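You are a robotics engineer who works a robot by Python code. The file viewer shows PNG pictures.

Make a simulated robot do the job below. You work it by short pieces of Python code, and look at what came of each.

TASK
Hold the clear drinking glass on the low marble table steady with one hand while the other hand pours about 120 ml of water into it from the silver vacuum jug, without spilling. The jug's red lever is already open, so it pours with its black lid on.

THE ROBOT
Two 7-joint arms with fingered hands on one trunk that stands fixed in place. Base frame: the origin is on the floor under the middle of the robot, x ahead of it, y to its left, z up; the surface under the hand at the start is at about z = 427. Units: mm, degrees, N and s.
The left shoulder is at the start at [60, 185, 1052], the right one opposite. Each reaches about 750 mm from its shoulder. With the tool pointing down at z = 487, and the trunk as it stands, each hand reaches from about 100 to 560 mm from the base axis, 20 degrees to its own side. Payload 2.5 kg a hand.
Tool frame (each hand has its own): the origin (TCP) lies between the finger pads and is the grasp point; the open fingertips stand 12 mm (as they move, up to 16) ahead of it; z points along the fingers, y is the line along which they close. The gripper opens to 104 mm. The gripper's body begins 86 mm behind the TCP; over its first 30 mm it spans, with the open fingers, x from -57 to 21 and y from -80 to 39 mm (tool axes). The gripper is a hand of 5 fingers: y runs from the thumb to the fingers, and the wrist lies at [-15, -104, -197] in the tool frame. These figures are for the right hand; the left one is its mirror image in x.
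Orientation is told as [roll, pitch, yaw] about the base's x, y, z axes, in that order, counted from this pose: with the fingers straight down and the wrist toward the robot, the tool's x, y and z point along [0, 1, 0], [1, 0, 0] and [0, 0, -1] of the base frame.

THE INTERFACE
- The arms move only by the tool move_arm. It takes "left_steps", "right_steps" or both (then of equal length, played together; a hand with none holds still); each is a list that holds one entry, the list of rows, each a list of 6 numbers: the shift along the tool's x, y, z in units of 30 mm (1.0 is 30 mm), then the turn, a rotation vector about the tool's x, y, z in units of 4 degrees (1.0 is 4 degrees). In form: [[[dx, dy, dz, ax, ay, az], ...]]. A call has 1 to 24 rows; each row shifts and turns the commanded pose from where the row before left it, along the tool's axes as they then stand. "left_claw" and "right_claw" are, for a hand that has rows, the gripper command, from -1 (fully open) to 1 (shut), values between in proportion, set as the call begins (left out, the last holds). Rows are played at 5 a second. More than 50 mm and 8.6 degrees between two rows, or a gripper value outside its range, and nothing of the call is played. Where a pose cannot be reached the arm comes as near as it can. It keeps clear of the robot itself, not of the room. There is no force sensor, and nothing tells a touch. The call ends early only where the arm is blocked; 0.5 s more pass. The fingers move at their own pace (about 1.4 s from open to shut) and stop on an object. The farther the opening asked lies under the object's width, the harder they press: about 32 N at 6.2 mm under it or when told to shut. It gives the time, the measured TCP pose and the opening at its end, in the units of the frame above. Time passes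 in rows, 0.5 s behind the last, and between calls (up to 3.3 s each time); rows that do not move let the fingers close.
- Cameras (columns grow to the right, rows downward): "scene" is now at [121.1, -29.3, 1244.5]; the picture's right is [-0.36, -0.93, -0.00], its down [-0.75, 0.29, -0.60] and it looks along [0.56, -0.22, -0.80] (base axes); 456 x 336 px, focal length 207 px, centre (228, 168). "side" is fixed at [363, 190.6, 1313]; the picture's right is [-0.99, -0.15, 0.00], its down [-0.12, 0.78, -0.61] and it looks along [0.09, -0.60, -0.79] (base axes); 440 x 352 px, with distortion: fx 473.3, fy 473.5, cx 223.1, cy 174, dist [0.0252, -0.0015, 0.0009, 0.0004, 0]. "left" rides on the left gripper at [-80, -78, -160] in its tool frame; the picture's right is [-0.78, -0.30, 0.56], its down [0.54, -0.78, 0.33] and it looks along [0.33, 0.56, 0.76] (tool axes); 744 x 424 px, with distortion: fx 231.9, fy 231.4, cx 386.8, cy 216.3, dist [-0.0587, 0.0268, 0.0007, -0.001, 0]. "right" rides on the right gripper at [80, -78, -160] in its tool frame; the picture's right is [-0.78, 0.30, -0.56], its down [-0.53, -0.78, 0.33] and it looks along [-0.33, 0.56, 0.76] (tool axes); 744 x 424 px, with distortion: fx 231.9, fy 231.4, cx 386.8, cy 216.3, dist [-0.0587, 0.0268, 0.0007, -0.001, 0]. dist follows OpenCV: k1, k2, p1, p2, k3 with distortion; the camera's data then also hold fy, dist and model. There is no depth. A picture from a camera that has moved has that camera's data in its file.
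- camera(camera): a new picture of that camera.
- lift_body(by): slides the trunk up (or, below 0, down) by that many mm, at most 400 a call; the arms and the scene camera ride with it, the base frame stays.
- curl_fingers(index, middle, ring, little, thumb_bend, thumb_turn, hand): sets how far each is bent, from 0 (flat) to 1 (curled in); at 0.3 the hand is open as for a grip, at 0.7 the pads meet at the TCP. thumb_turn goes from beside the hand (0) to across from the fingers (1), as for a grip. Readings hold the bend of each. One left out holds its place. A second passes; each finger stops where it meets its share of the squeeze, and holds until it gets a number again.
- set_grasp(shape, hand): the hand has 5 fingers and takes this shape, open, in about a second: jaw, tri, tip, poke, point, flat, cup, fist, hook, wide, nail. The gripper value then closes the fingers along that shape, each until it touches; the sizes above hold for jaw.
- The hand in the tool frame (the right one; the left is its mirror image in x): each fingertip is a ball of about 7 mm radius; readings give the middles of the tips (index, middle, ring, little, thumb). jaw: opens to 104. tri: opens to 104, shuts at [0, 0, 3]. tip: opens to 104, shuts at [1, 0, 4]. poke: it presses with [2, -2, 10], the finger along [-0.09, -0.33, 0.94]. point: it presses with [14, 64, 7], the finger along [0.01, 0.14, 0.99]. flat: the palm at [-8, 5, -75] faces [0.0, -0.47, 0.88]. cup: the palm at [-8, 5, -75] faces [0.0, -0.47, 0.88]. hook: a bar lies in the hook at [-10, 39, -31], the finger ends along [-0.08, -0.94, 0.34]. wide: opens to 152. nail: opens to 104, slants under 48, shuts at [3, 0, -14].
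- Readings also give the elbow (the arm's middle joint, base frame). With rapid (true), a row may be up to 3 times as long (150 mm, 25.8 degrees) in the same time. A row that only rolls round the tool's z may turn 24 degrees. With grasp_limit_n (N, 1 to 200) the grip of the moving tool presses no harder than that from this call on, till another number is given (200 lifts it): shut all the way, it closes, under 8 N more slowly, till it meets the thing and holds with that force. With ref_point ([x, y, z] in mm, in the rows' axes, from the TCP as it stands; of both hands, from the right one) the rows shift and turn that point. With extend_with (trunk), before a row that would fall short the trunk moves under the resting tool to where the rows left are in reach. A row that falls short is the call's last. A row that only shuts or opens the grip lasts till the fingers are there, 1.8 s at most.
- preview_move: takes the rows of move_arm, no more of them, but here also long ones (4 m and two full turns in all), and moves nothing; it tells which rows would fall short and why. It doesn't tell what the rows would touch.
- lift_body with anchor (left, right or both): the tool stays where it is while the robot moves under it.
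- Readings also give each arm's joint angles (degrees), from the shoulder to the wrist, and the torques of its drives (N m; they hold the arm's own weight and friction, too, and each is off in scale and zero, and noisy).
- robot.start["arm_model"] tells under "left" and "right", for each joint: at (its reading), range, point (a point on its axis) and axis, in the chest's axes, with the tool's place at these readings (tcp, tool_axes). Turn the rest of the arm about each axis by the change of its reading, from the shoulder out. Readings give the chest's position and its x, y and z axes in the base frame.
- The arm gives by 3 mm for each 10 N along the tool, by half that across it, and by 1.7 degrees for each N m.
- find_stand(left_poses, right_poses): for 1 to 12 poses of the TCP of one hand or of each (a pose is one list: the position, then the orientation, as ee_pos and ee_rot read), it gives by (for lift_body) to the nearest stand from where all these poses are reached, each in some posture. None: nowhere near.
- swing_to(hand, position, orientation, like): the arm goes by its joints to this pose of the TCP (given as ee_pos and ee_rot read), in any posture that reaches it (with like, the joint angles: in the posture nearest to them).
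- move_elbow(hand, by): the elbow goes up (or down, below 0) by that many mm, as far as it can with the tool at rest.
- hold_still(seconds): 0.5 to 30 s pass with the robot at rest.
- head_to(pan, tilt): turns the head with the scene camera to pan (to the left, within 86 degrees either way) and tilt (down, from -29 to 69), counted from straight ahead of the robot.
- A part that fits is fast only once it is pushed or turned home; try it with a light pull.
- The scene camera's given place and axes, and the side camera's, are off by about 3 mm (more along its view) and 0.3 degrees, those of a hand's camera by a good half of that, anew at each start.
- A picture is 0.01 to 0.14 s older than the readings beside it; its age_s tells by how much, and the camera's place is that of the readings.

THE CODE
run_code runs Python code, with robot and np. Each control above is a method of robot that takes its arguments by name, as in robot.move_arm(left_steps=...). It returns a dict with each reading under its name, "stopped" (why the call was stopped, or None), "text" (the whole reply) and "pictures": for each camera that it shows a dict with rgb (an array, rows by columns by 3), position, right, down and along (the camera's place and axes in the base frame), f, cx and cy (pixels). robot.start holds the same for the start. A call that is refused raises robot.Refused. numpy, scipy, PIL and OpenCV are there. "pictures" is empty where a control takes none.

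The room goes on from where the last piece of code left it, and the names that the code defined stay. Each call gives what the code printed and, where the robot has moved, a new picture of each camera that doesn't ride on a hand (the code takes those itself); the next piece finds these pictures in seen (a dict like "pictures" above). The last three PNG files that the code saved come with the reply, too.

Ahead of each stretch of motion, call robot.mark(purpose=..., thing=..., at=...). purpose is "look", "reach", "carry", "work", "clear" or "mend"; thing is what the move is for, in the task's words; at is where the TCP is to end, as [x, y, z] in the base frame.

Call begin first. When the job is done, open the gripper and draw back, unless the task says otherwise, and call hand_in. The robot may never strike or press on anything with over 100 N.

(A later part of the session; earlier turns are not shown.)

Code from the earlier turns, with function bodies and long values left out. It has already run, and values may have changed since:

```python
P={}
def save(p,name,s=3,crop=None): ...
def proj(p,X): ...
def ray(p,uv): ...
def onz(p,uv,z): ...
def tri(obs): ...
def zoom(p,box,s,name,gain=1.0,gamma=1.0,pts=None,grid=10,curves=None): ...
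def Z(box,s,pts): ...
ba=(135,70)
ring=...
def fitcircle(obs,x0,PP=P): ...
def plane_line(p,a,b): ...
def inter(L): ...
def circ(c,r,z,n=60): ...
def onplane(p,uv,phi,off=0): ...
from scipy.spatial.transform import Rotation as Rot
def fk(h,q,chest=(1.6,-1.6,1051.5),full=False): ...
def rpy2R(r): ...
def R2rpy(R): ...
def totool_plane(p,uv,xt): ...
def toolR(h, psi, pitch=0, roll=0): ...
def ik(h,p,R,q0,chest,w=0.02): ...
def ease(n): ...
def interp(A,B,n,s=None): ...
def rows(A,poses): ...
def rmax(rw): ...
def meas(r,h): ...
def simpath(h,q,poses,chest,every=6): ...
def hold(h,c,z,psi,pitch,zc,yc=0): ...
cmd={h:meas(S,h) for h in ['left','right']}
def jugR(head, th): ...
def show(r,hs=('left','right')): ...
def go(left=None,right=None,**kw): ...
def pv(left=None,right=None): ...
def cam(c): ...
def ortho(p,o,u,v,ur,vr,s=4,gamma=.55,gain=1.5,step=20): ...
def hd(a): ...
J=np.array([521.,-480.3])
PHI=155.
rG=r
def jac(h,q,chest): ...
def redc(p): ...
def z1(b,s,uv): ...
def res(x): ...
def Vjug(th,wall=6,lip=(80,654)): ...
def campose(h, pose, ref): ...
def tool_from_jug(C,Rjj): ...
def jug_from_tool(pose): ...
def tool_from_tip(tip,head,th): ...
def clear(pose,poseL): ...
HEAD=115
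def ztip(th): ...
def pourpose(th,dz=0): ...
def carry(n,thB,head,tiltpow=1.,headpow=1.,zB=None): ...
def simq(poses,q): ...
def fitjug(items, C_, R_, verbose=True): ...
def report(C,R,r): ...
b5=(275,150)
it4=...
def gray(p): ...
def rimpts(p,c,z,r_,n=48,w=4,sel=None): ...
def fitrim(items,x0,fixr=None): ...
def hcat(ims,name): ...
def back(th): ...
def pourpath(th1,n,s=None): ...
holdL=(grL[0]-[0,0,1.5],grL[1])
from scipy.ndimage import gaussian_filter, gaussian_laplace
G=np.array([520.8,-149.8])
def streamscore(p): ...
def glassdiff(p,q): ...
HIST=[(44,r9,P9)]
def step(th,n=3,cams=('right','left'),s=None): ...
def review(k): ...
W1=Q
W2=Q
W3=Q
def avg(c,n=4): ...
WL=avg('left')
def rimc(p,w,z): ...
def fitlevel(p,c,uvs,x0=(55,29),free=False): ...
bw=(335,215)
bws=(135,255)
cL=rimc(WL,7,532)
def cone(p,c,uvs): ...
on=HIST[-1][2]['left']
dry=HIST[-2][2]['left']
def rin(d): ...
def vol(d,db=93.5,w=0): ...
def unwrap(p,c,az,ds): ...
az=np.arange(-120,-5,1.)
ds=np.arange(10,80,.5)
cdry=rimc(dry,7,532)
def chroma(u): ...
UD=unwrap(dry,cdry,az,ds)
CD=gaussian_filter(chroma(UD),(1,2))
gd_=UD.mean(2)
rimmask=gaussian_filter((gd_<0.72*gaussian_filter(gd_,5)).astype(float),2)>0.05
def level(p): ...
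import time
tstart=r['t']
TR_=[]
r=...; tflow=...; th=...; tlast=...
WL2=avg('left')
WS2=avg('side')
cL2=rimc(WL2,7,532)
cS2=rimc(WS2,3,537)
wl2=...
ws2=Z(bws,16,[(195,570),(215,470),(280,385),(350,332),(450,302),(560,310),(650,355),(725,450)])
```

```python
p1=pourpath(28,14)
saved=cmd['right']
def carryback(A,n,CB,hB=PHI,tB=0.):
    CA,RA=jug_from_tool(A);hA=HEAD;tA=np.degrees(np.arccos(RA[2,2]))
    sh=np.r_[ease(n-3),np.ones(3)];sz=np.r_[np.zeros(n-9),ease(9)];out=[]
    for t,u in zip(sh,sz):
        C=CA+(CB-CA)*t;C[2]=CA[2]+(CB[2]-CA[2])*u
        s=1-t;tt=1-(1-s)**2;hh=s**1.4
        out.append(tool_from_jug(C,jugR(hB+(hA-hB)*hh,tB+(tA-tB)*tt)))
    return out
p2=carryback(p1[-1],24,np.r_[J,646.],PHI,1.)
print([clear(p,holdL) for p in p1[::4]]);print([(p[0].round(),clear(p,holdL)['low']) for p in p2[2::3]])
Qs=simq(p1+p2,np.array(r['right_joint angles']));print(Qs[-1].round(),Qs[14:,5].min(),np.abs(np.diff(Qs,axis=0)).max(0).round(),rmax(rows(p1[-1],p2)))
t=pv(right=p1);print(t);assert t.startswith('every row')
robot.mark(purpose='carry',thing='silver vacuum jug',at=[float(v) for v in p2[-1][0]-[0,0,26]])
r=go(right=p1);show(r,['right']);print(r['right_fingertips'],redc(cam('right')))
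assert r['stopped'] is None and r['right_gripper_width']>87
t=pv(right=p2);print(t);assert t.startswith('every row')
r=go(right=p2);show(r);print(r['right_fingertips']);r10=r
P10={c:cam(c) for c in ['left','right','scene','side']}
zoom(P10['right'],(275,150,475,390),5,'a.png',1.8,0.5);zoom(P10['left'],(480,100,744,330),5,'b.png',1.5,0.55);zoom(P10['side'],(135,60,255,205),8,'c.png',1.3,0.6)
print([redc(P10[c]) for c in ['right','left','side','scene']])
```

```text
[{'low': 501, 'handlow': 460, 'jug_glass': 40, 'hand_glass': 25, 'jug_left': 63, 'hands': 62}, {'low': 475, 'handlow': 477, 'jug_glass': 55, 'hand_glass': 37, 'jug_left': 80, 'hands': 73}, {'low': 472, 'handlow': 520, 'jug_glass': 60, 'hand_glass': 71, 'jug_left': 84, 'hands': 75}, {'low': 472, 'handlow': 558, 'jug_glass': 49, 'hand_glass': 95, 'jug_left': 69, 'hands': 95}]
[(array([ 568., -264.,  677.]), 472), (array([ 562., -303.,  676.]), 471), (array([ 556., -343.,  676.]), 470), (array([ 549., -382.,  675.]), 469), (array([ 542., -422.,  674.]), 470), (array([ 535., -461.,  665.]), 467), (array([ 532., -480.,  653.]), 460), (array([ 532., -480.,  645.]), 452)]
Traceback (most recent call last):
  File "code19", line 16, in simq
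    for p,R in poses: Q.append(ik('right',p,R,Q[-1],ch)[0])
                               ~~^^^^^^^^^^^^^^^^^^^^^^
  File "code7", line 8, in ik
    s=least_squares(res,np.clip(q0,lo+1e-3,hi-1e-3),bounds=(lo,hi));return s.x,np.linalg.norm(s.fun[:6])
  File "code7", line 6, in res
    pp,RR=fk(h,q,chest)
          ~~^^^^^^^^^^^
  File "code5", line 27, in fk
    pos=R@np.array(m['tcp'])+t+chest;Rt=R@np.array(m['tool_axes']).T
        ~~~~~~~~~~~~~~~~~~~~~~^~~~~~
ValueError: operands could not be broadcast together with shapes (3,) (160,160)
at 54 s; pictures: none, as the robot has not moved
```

```python
ch=np.array(r['chest position'])
Qs=simq(p1+p2,np.array(r['right_joint angles']));print(Qs[-1].round(),Qs[14:,5].min(),np.abs(np.diff(Qs,axis=0)).max(0).round(),rmax(rows(p1[-1],p2)))
t=pv(right=p1);print(t);assert t.startswith('every row')
robot.mark(purpose='carry',thing='silver vacuum jug',at=[float(v) for v in p2[-1][0]-[0,0,26]])
r=go(right=p1);show(r,['right']);print(r['right_fingertips'],redc(cam('right')))
assert r['stopped'] is None and r['right_gripper_width']>87
t=pv(right=p2);print(t);assert t.startswith('every row')
r=go(right=p2);show(r);print(r['right_fingertips']);r10=r
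P10={c:cam(c) for c in ['left','right','scene','side']}
zoom(P10['right'],(275,150,475,390),5,'a.png',1.8,0.5);zoom(P10['left'],(480,100,744,330),5,'b.png',1.5,0.55);zoom(P10['side'],(135,60,255,205),8,'c.png',1.3,0.6)
print([redc(P10[c]) for c in ['right','left','side','scene']])
```

```text
[ 52.  79. -59.  52.   7.  48. 166.] 25.993551739660397 [ 3.  4.  2.  6. 13.  5. 16.] (np.float64(14.0), np.float64(3.0))
every row is in reach
right fingertips at the last pose, as now bent (base frame): [[584.0, -278.0, 700.0], [588.0, -287.0, 691.0], [589.0, -300.0, 679.0], [572.0, -317.0, 668.0], [558.0, -191.0, 651.0]]
t 57.3 stopped None chest [3.9, -2.0, 710.4]
right pos [571.2, -246.7, 678.4] err [-0.  -0.7  1.7] [-0.7  -0.49 -0.46] w 91.6 bend [0.45, 0.41, 0.37, 0.32, 0.37, 0.99]
    q [37.8, 53.5, -48.5, 114.5, 134.4, 65.5, -21.3] elbow [175.4, -393.4, 584.4] tau [13.22, 4.63, 9.16, 4.17, -4.13, -0.04, -0.01]
[[2.2, 40.0, 4.1], [-9.5, 44.2, 5.4], [-26.4, 50.7, 0.8], [-40.4, 56.2, -18.6], [-2.1, -62.4, 0.5]] [(array([324.99, 201.79]), np.int32(578))]
every row is in reach
right fingertips at the last pose, as now bent (base frame): [[567.0, -499.0, 651.0], [571.0, -501.0, 639.0], [574.0, -509.0, 622.0], [567.0, -529.0, 609.0], [480.0, -445.0, 644.0]]
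t 63.3 stopped None chest [3.6, -3.9, 711.6]
left pos [521.5, -160.6, 487.8] err [-0.6  1.1  0.7] [-0.12  0.08 -0.3 ] w 55.1 bend [0.48, 0.48, 0.48, 0.53, 0.49, 1.0]
    q [29.8, 2.5, -43.2, 89.2, 14.5, -36.2, 84.6] elbow [206.7, 181.1, 483.6] tau [9.16, -2.98, 2.43, 4.65, -0.05, 1.39, 0.0]
right pos [531.4, -478.5, 645.4] err [-0.7  1.4  0.1] [-1.25 -0.37 -0.16] w 92.6 bend [0.44, 0.4, 0.36, 0.32, 0.37, 1.0]
    q [48.5, 79.7, -54.4, 54.3, 5.3, 46.4, 165.3] elbow [117.4, -445.6, 678.8] tau [11.38, 10.46, 9.99, 0.91, 3.21, 0.66, 0.31]
[[2.1, 39.9, 3.5], [-10.2, 45.1, 4.4], [-26.9, 52.3, 1.3], [-42.1, 56.8, -20.2], [-4.5, -60.7, 0.1]]
[[(array([324.81, 203.28]), np.int32(588))], [(array([742.62, 158.62]), np.int32(24))], [(array([169.48,  78.78]), np.int32(187))], [(array([332.8 ,  25.63]), np.int32(111)), (array([196.66, 314.97]), np.int32(149))]]
at 63 s; pictures: scene, side, a.png, b.png, c.png
```

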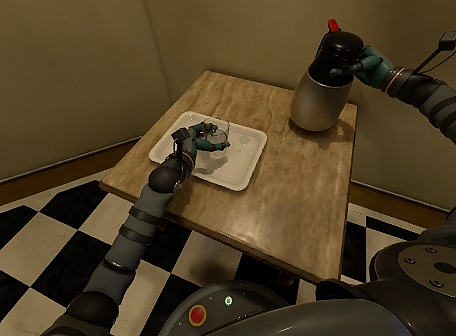

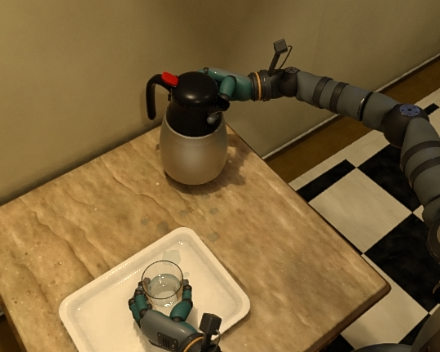

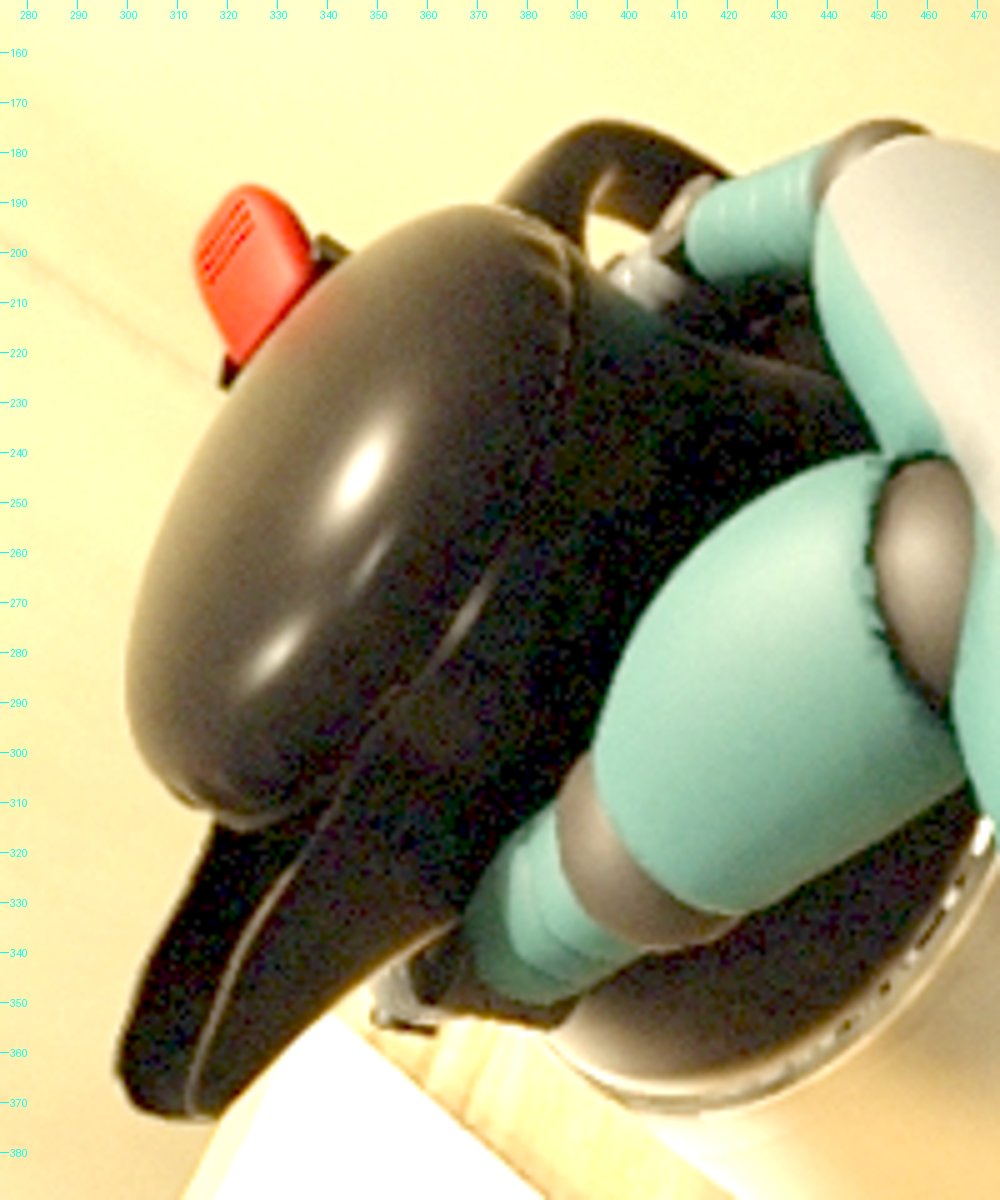

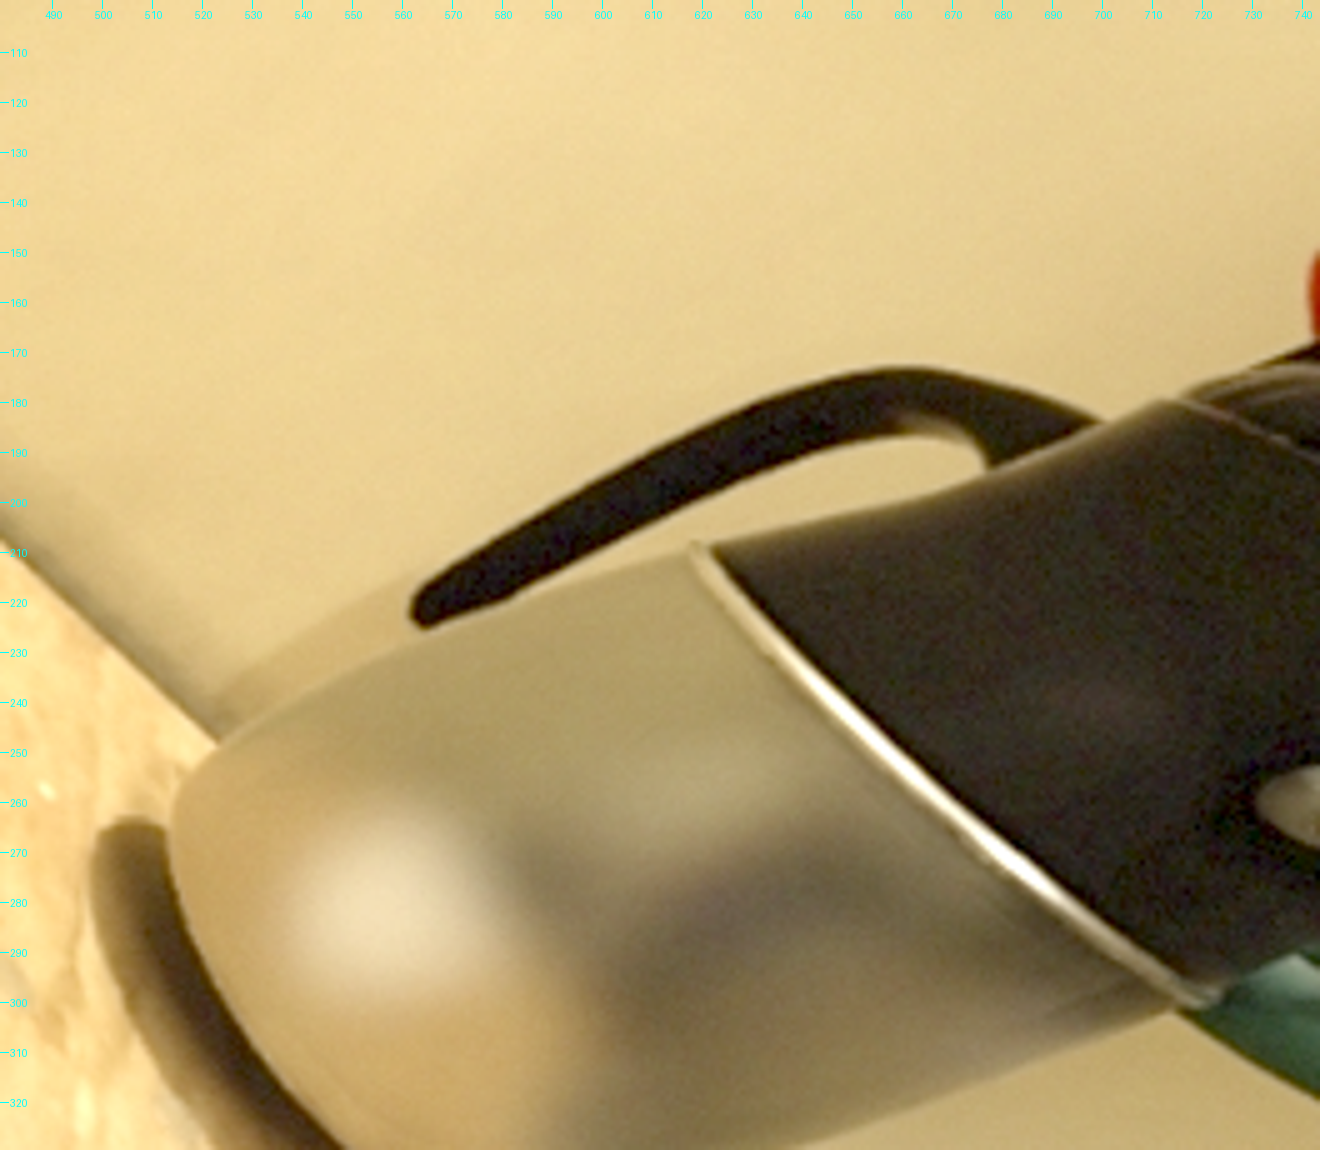

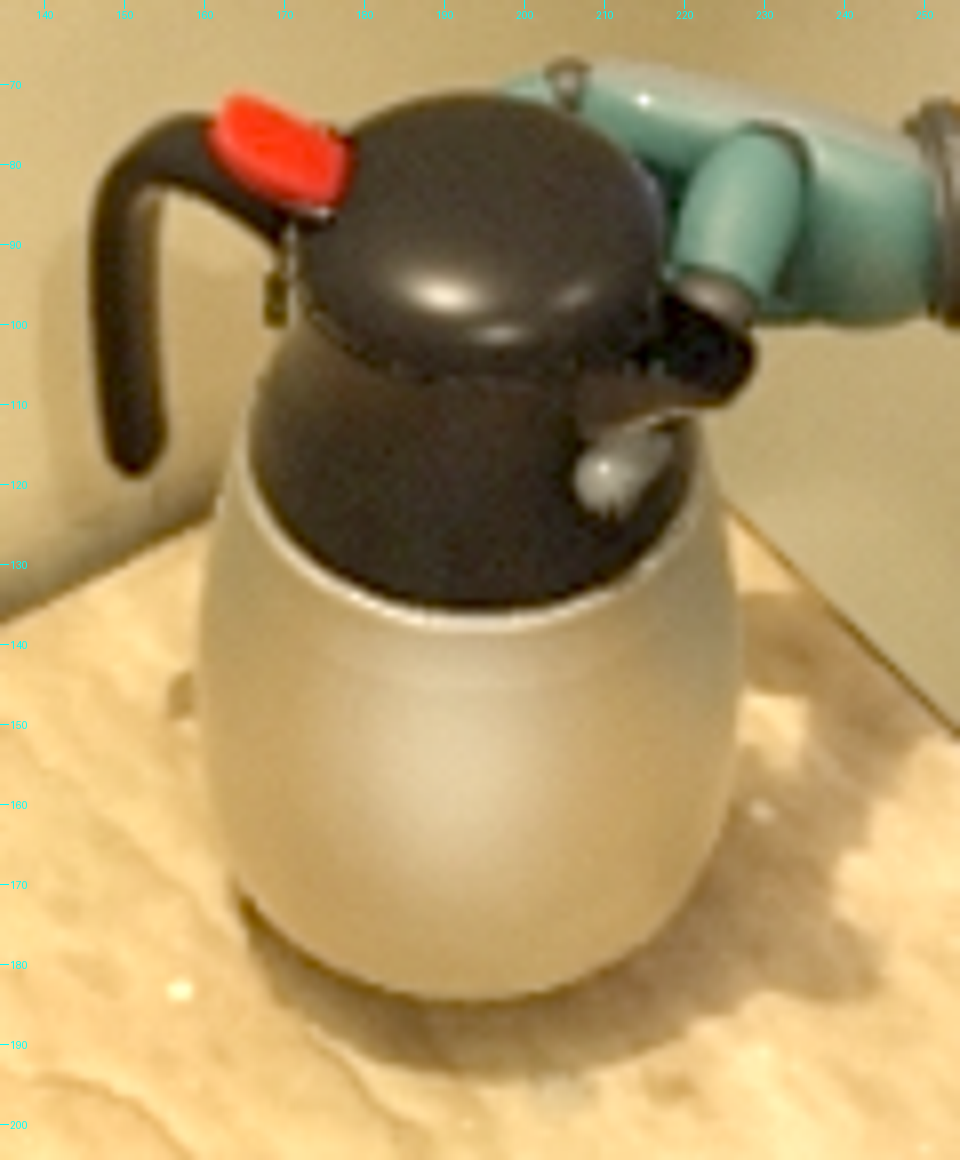

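```python
bS=(135,60)
it10=[(P10['right'],'tip',Z(b5,5,[(150,1110)]),1),(P10['right'],'lever',[redc(P10['right'])[0][0]],1),(P10['right'],'seam',Z(b5,5,[(568,270),(570,350),(500,560),(440,655),(360,750),(280,815)]),1),(P10['right'],'ring',Z(b5,5,[(590,1075),(690,1103),(790,1072),(880,1000),(955,895)]),1),
(P10['side'],'tip',Z(bS,8,[(745,385)]),.7),(P10['side'],'lever',[redc(P10['side'])[0][0]],.7),(P10['side'],'ring',Z(bS,8,[(240,460),(275,535),(360,600),(480,625),(590,603),(670,545),(697,470)]),.7),
(P10['side'],'sil',Z(bS,8,[(200,620),(208,790),(255,905),(350,975),(470,1000),(600,965),(700,860),(742,650)]),.7)]
it4b=it4+[(P['side'],'tip',Z(ba,8,[(742,358)]),.7),(P['side'],'lever',[redc(P['side'])[0][0]],.7),(P['side'],'ring',ring['side'],.7),(P['side'],'sil',Z(ba,8,[(236,630),(245,790),(290,900),(380,965),(500,993),(630,960),(730,870),(773,660)]),.7)]
Cr,Rr=fitjug(it4b,np.r_[J,620.],jugR(PHI,0));report(Cr,Rr,rG)
Cn,Rn=fitjug(it10,*jug_from_tool(meas(r10,'right')));report(Cn,Rn,r10)
print('shift',(Cn-Cr).round(1),'turn',np.degrees(Rot.from_matrix(Rn@Rr.T).as_rotvec()).round(1))
```

```text
rms 1.73 max 3.7
 centre [ 519.9 -481.1  622.4] in tool [ 10.5  -4.5 -10.8] axis in tool [ 0.994 -0.018 -0.111] spout in tool [-0.035 -0.988 -0.153]
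 tilt 1.4 axis heading -158.5 spout heading 155.6 tip [ 446.1 -448.4  658. ]
    i [-69.5   1.1  -7. ] r 69.5 az 179.1 z 613.0
    m [-69.7   1.3 -23.7] r 69.8 az 178.9 z 596.3
    r [-67.    6.4 -39.7] r 67.3 az 174.5 z 580.3
    l [-67.5  35.  -52.2] r 76.0 az 152.6 z 567.8
    t [ 67.7 -14.1  -9.7] r 69.2 az -11.8 z 610.3
rms 1.53 max 3.5
 centre [ 521.7 -481.1  646.4] in tool [ 1.  -6.5 -7.7] axis in tool [ 0.997 -0.048 -0.06 ] spout in tool [-0.058 -0.983 -0.172]
 tilt 5.0 axis heading 158.5 spout heading 155.7 tip [ 446.1 -447.1  676.3]
    i [-47.6  -3.   -1.8] r 47.7 az -176.4 z 618.2
    m [-52.2  -2.3 -14.4] r 52.2 az -177.4 z 605.6
    r [-57.7   2.8 -31.2] r 57.8 az 177.2 z 588.8
    l [-57.6  25.5 -45.3] r 63.0 az 156.1 z 574.7
    t [ 52.3 -16.9  -3.3] r 54.9 az -17.9 z 616.7
shift [ 1.8 -0.1 24. ] turn [-2.4 -3.3 -0. ]
at 63 s; pictures: none, as the robot has not moved
```

```python
A=cmd['right'];D=Rot.from_rotvec(np.radians([2.2,3.0,0])).as_matrix()
B=(Cn+D@(A[0]-Cn)+[-1,0,-27],D@A[1])
s=np.array([.08,.25,.45,.63,.78,.88,.95,1.]);sr=np.array([.15,.4,.68,.88,1,1,1,1])
path=[(a[0],b[1]) for a,b in zip(interp(A,B,8,s),interp(A,B,8,sr))]
t=pv(right=path);print(t);assert t.startswith('every row')
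robot.mark(purpose='carry',thing='silver vacuum jug',at=[float(v) for v in B[0]])
r=go(right=path);show(r,['right']);print(r['right_fingertips']);r11=r
P11={c:cam(c) for c in ['left','right','scene','side']}
hcat([zoom(P['side'],(135,60,255,205),6,None,1.3,0.6),zoom(P11['side'],(135,60,255,205),6,None,1.3,0.6)],'a.png');zoom(P11['left'],(460,140,744,380),4,'b.png',1.3,0.6)
print([redc(P11[c]) for c in ['right','side']],redc(P['side']))
```

```text
every row is in reach
right fingertips at the last pose, as now bent (base frame): [[566.0, -500.0, 620.0], [570.0, -502.0, 608.0], [573.0, -509.0, 591.0], [564.0, -529.0, 576.0], [480.0, -446.0, 618.0]]
t 65.2 stopped None chest [3.3, -3.4, 711.7]
right pos [529.8, -479.1, 621.0] err [-1.2  0.8  3.2] [-1.04 -0.9  -0.12] w 92.7 bend [0.44, 0.4, 0.36, 0.32, 0.37, 0.99]
    q [46.2, 78.2, -55.2, 52.6, 6.7, 47.3, 165.8] elbow [120.1, -447.7, 671.9] tau [9.42, 9.35, 7.63, 0.12, 2.22, 0.72, 0.22]
[[1.6, 41.2, 3.9], [-10.2, 45.1, 4.4], [-26.9, 52.3, 1.3], [-42.1, 56.8, -20.2], [-4.5, -60.7, 0.1]]
[[(array([324.67, 203.06]), np.int32(582))], [(array([169.75,  88.3 ]), np.int32(178))]] [(array([169.74,  89.21]), np.int32(177))]
at 65 s; pictures: scene, side, a.png, b.png
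```

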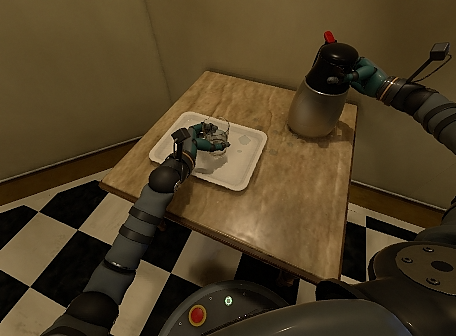

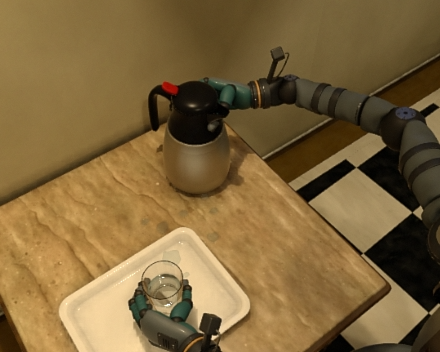

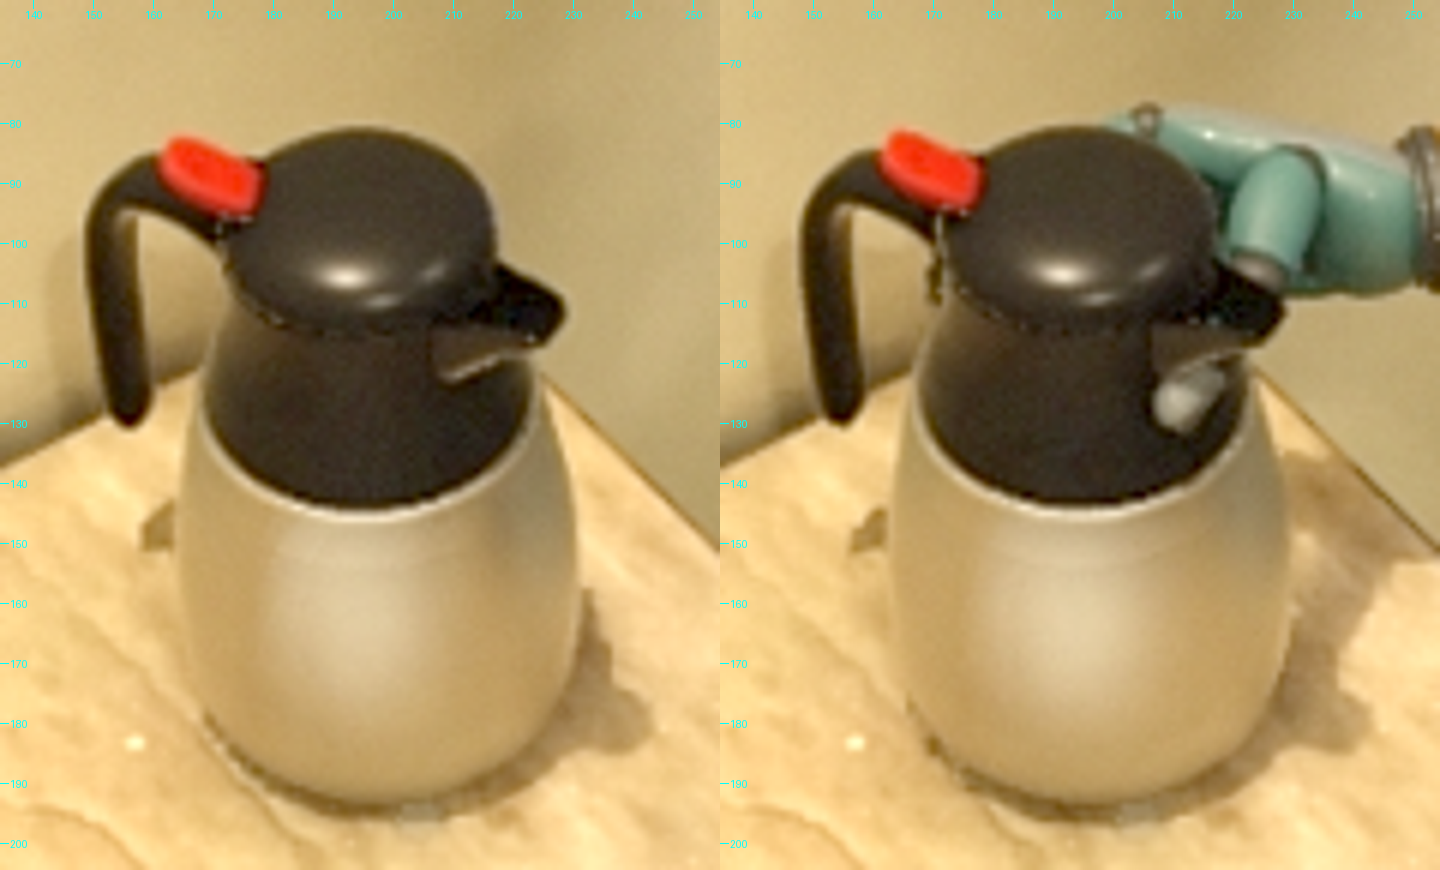

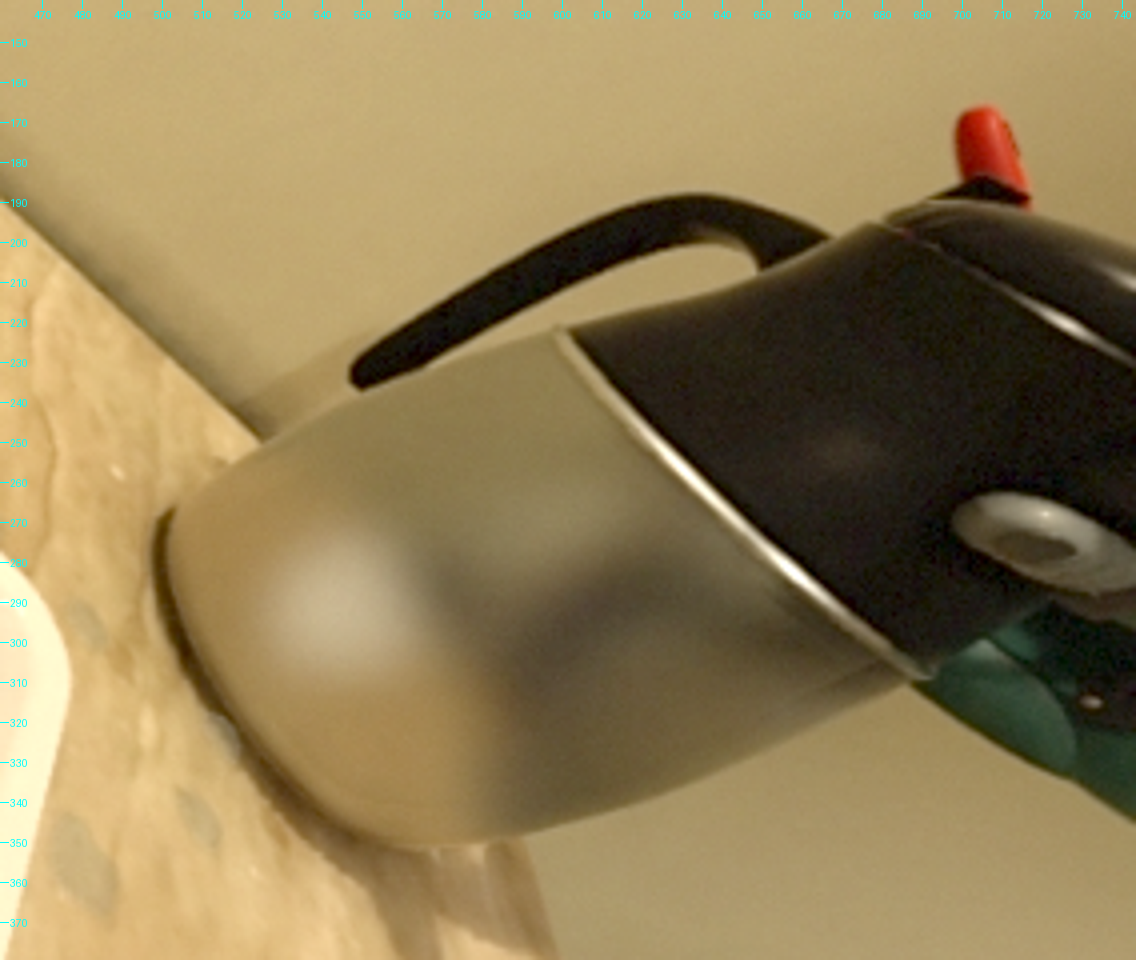

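```python
rel=hold('right',J,612,56,4,-7,-1)
pR=interp(cmd['right'],rel,4,np.array([.2,.5,.8,1.]))
for t in ease(13):
    pR.append(hold('right',J,612+16*max(0,(t-.4)/.6),56-23*t,4+t,-7+122*t,-1-4*t))
outL=hold('left',G,515,-80,22,115)
pL=[cmd['left']]*4+interp(cmd['left'],outL,13)
t=pv(pL,pR);print(t,rmax(rows(cmd['right'],pR)),rmax(rows(cmd['left'],pL)));assert t.startswith('every row')
robot.mark(purpose='clear',thing='silver vacuum jug and clear drinking glass',at=[float(v) for v in pR[-1][0]])
r=go(pL,pR,left_claw=-1,right_claw=-0.74);show(r)
P12={c:cam(c) for c in ['left','right','scene','side']}
hcat([zoom(P['side'],(40,60,290,352),3,None,1.1,0.8,grid=0),zoom(P12['side'],(40,60,290,352),3,None,1.1,0.8,grid=0)],'a.png')
zoom(P12['left'],(360,220,500,350),8,'b.png',1.2,1.1);zoom(P12['scene'],(130,20,400,230),5,'c.png',1.2,0.8,grid=0)
print(redc(P12['side']),redc(P['side']))
```

```text
every row is in reach
left fingertips at the last pose, as now bent (base frame): [[538.0, -44.0, 562.0], [538.0, -37.0, 546.0], [536.0, -27.0, 533.0], [529.0, -12.0, 524.0], [469.0, -52.0, 557.0]]
right fingertips at the last pose, as now bent (base frame): [[453.0, -579.0, 642.0], [455.0, -583.0, 630.0], [454.0, -591.0, 613.0], [438.0, -608.0, 600.0], [394.0, -496.0, 636.0]] (np.float64(12.1), np.float64(2.1)) (np.float64(12.6), np.float64(0.0))
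t 69.7 stopped None chest [1.5, -1.7, 710.7]
left pos [502.8, -42.1, 558.4] err [0.5 2.7 0.3] [-0.02  0.1  -0.2 ] w 96.4 bend [0.3, 0.3, 0.3, 0.32, 0.34, 0.97]
    q [30.7, 24.3, -35.0, 112.5, 33.6, -47.6, 84.2] elbow [203.6, 286.0, 507.1] tau [8.05, -0.08, 3.34, 3.57, -0.2, 1.16, -0.02]
right pos [426.6, -548.0, 640.3] err [-1.  -1.1  2.3] [ 0.16 -0.25 -0.3 ] w 132.5 bend [0.22, 0.22, 0.21, 0.13, 0.0, 1.0]
    q [37.1, 110.2, -74.6, 85.9, 69.4, 36.7, 121.8] elbow [16.4, -446.1, 773.9] tau [2.48, 8.73, 4.8, -1.53, 0.31, 0.88, -0.16]
[(array([169.68,  89.26]), np.int32(179))] [(array([169.74,  89.21]), np.int32(177))]
at 70 s; pictures: scene, side, a.png, b.png, c.png
```

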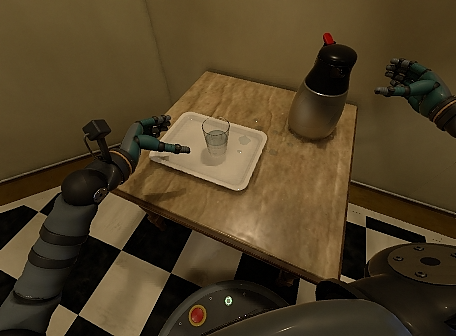

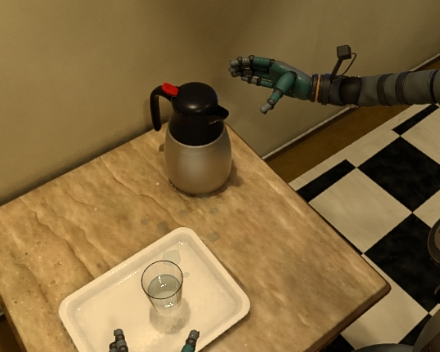

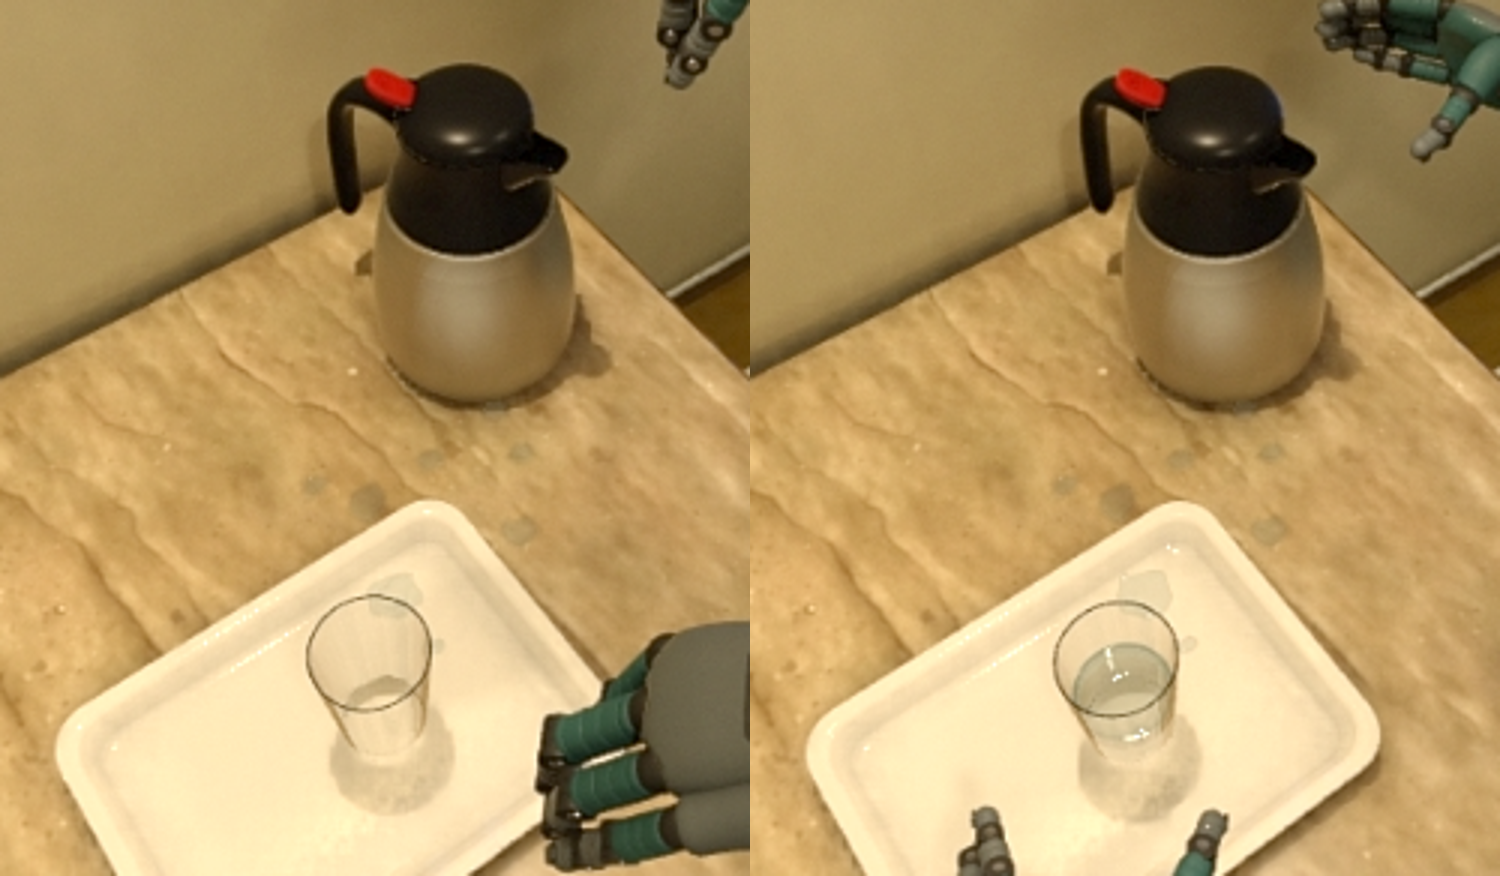

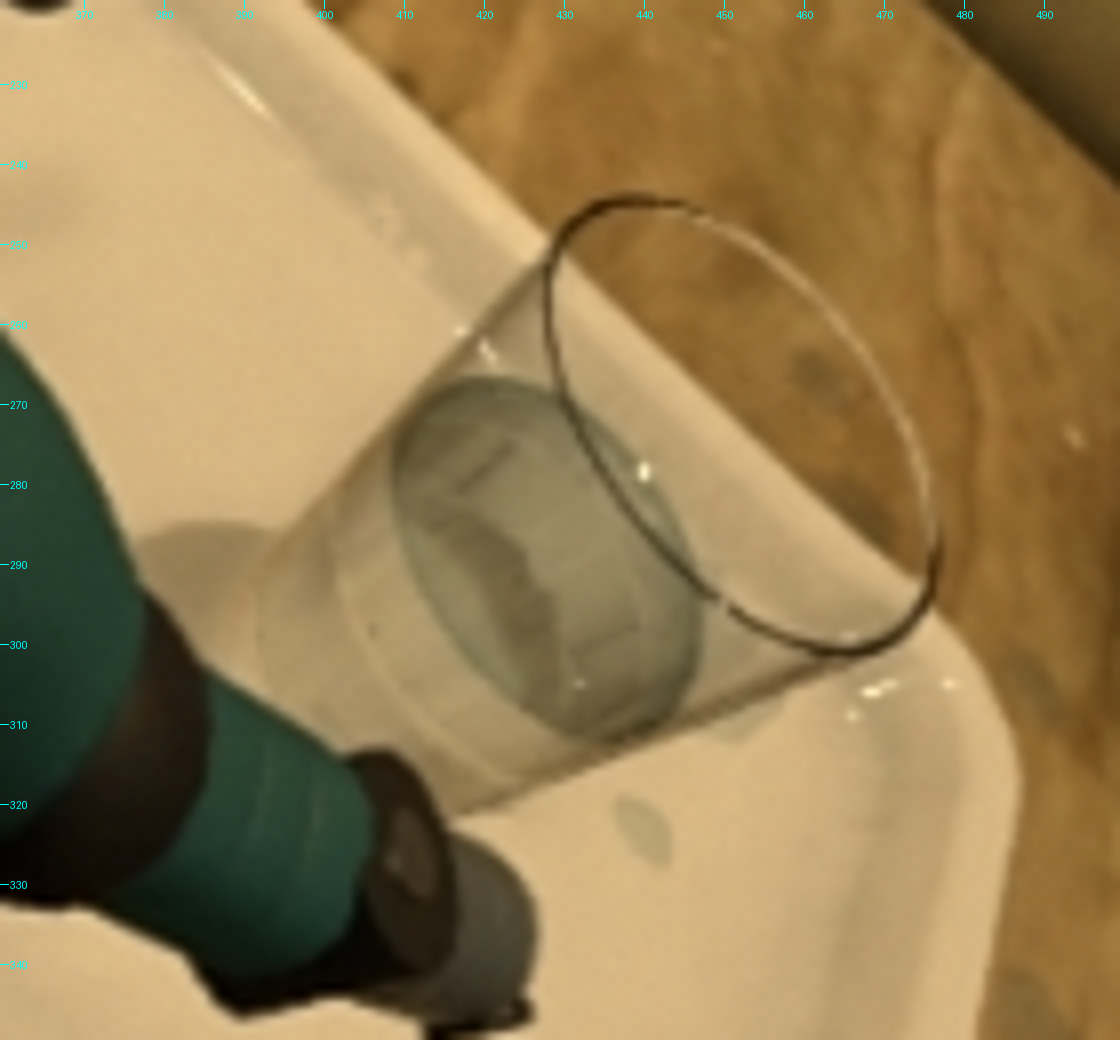

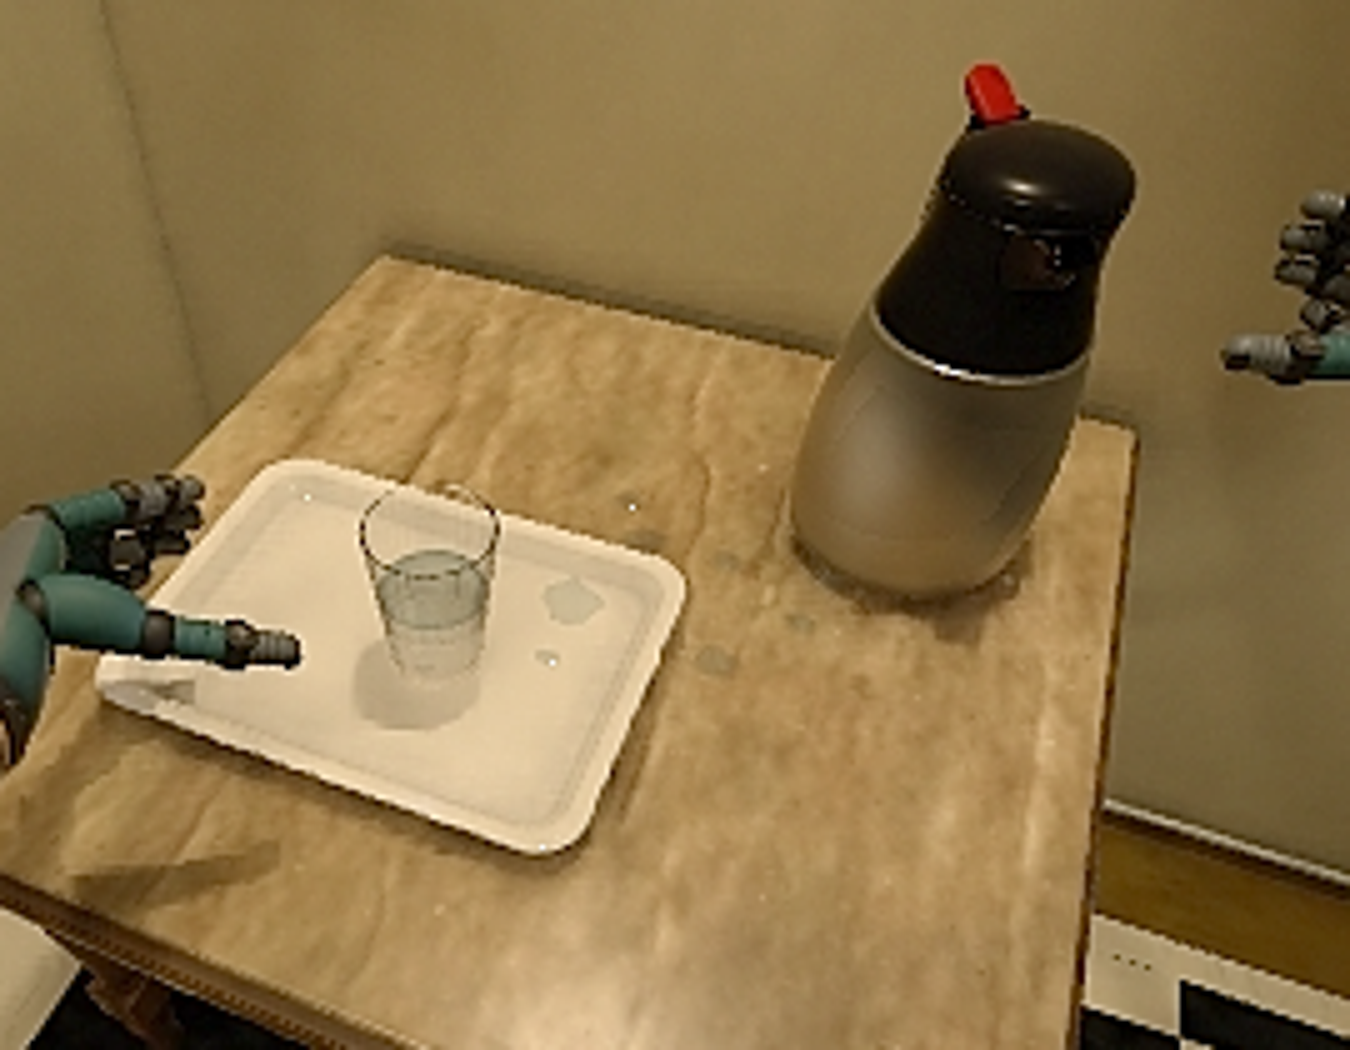

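```python
p=P12['left'];c=rimc(p,6,533)
w=Z((360,220),8,[(480,376),(420,400),(392,470),(415,580),(480,670),(560,730),(620,738),(680,700),(701,620),(680,525),(620,445),(550,395)])
x,e=fitlevel(p,c,w,(42,30),True);print(c,x,e,[round(vol(x[0],db,x[1]-rin(x[0]))) for db in (92,93.5,96)])
```

```text
[ 520.56 -147.53  534.2 ] [45.  30.6 -0.1  0.5] 1.08 [118, 122, 127]
at 70 s; pictures: none, as the robot has not moved
```

Request:
hand_in()

```text
Handed in.
```

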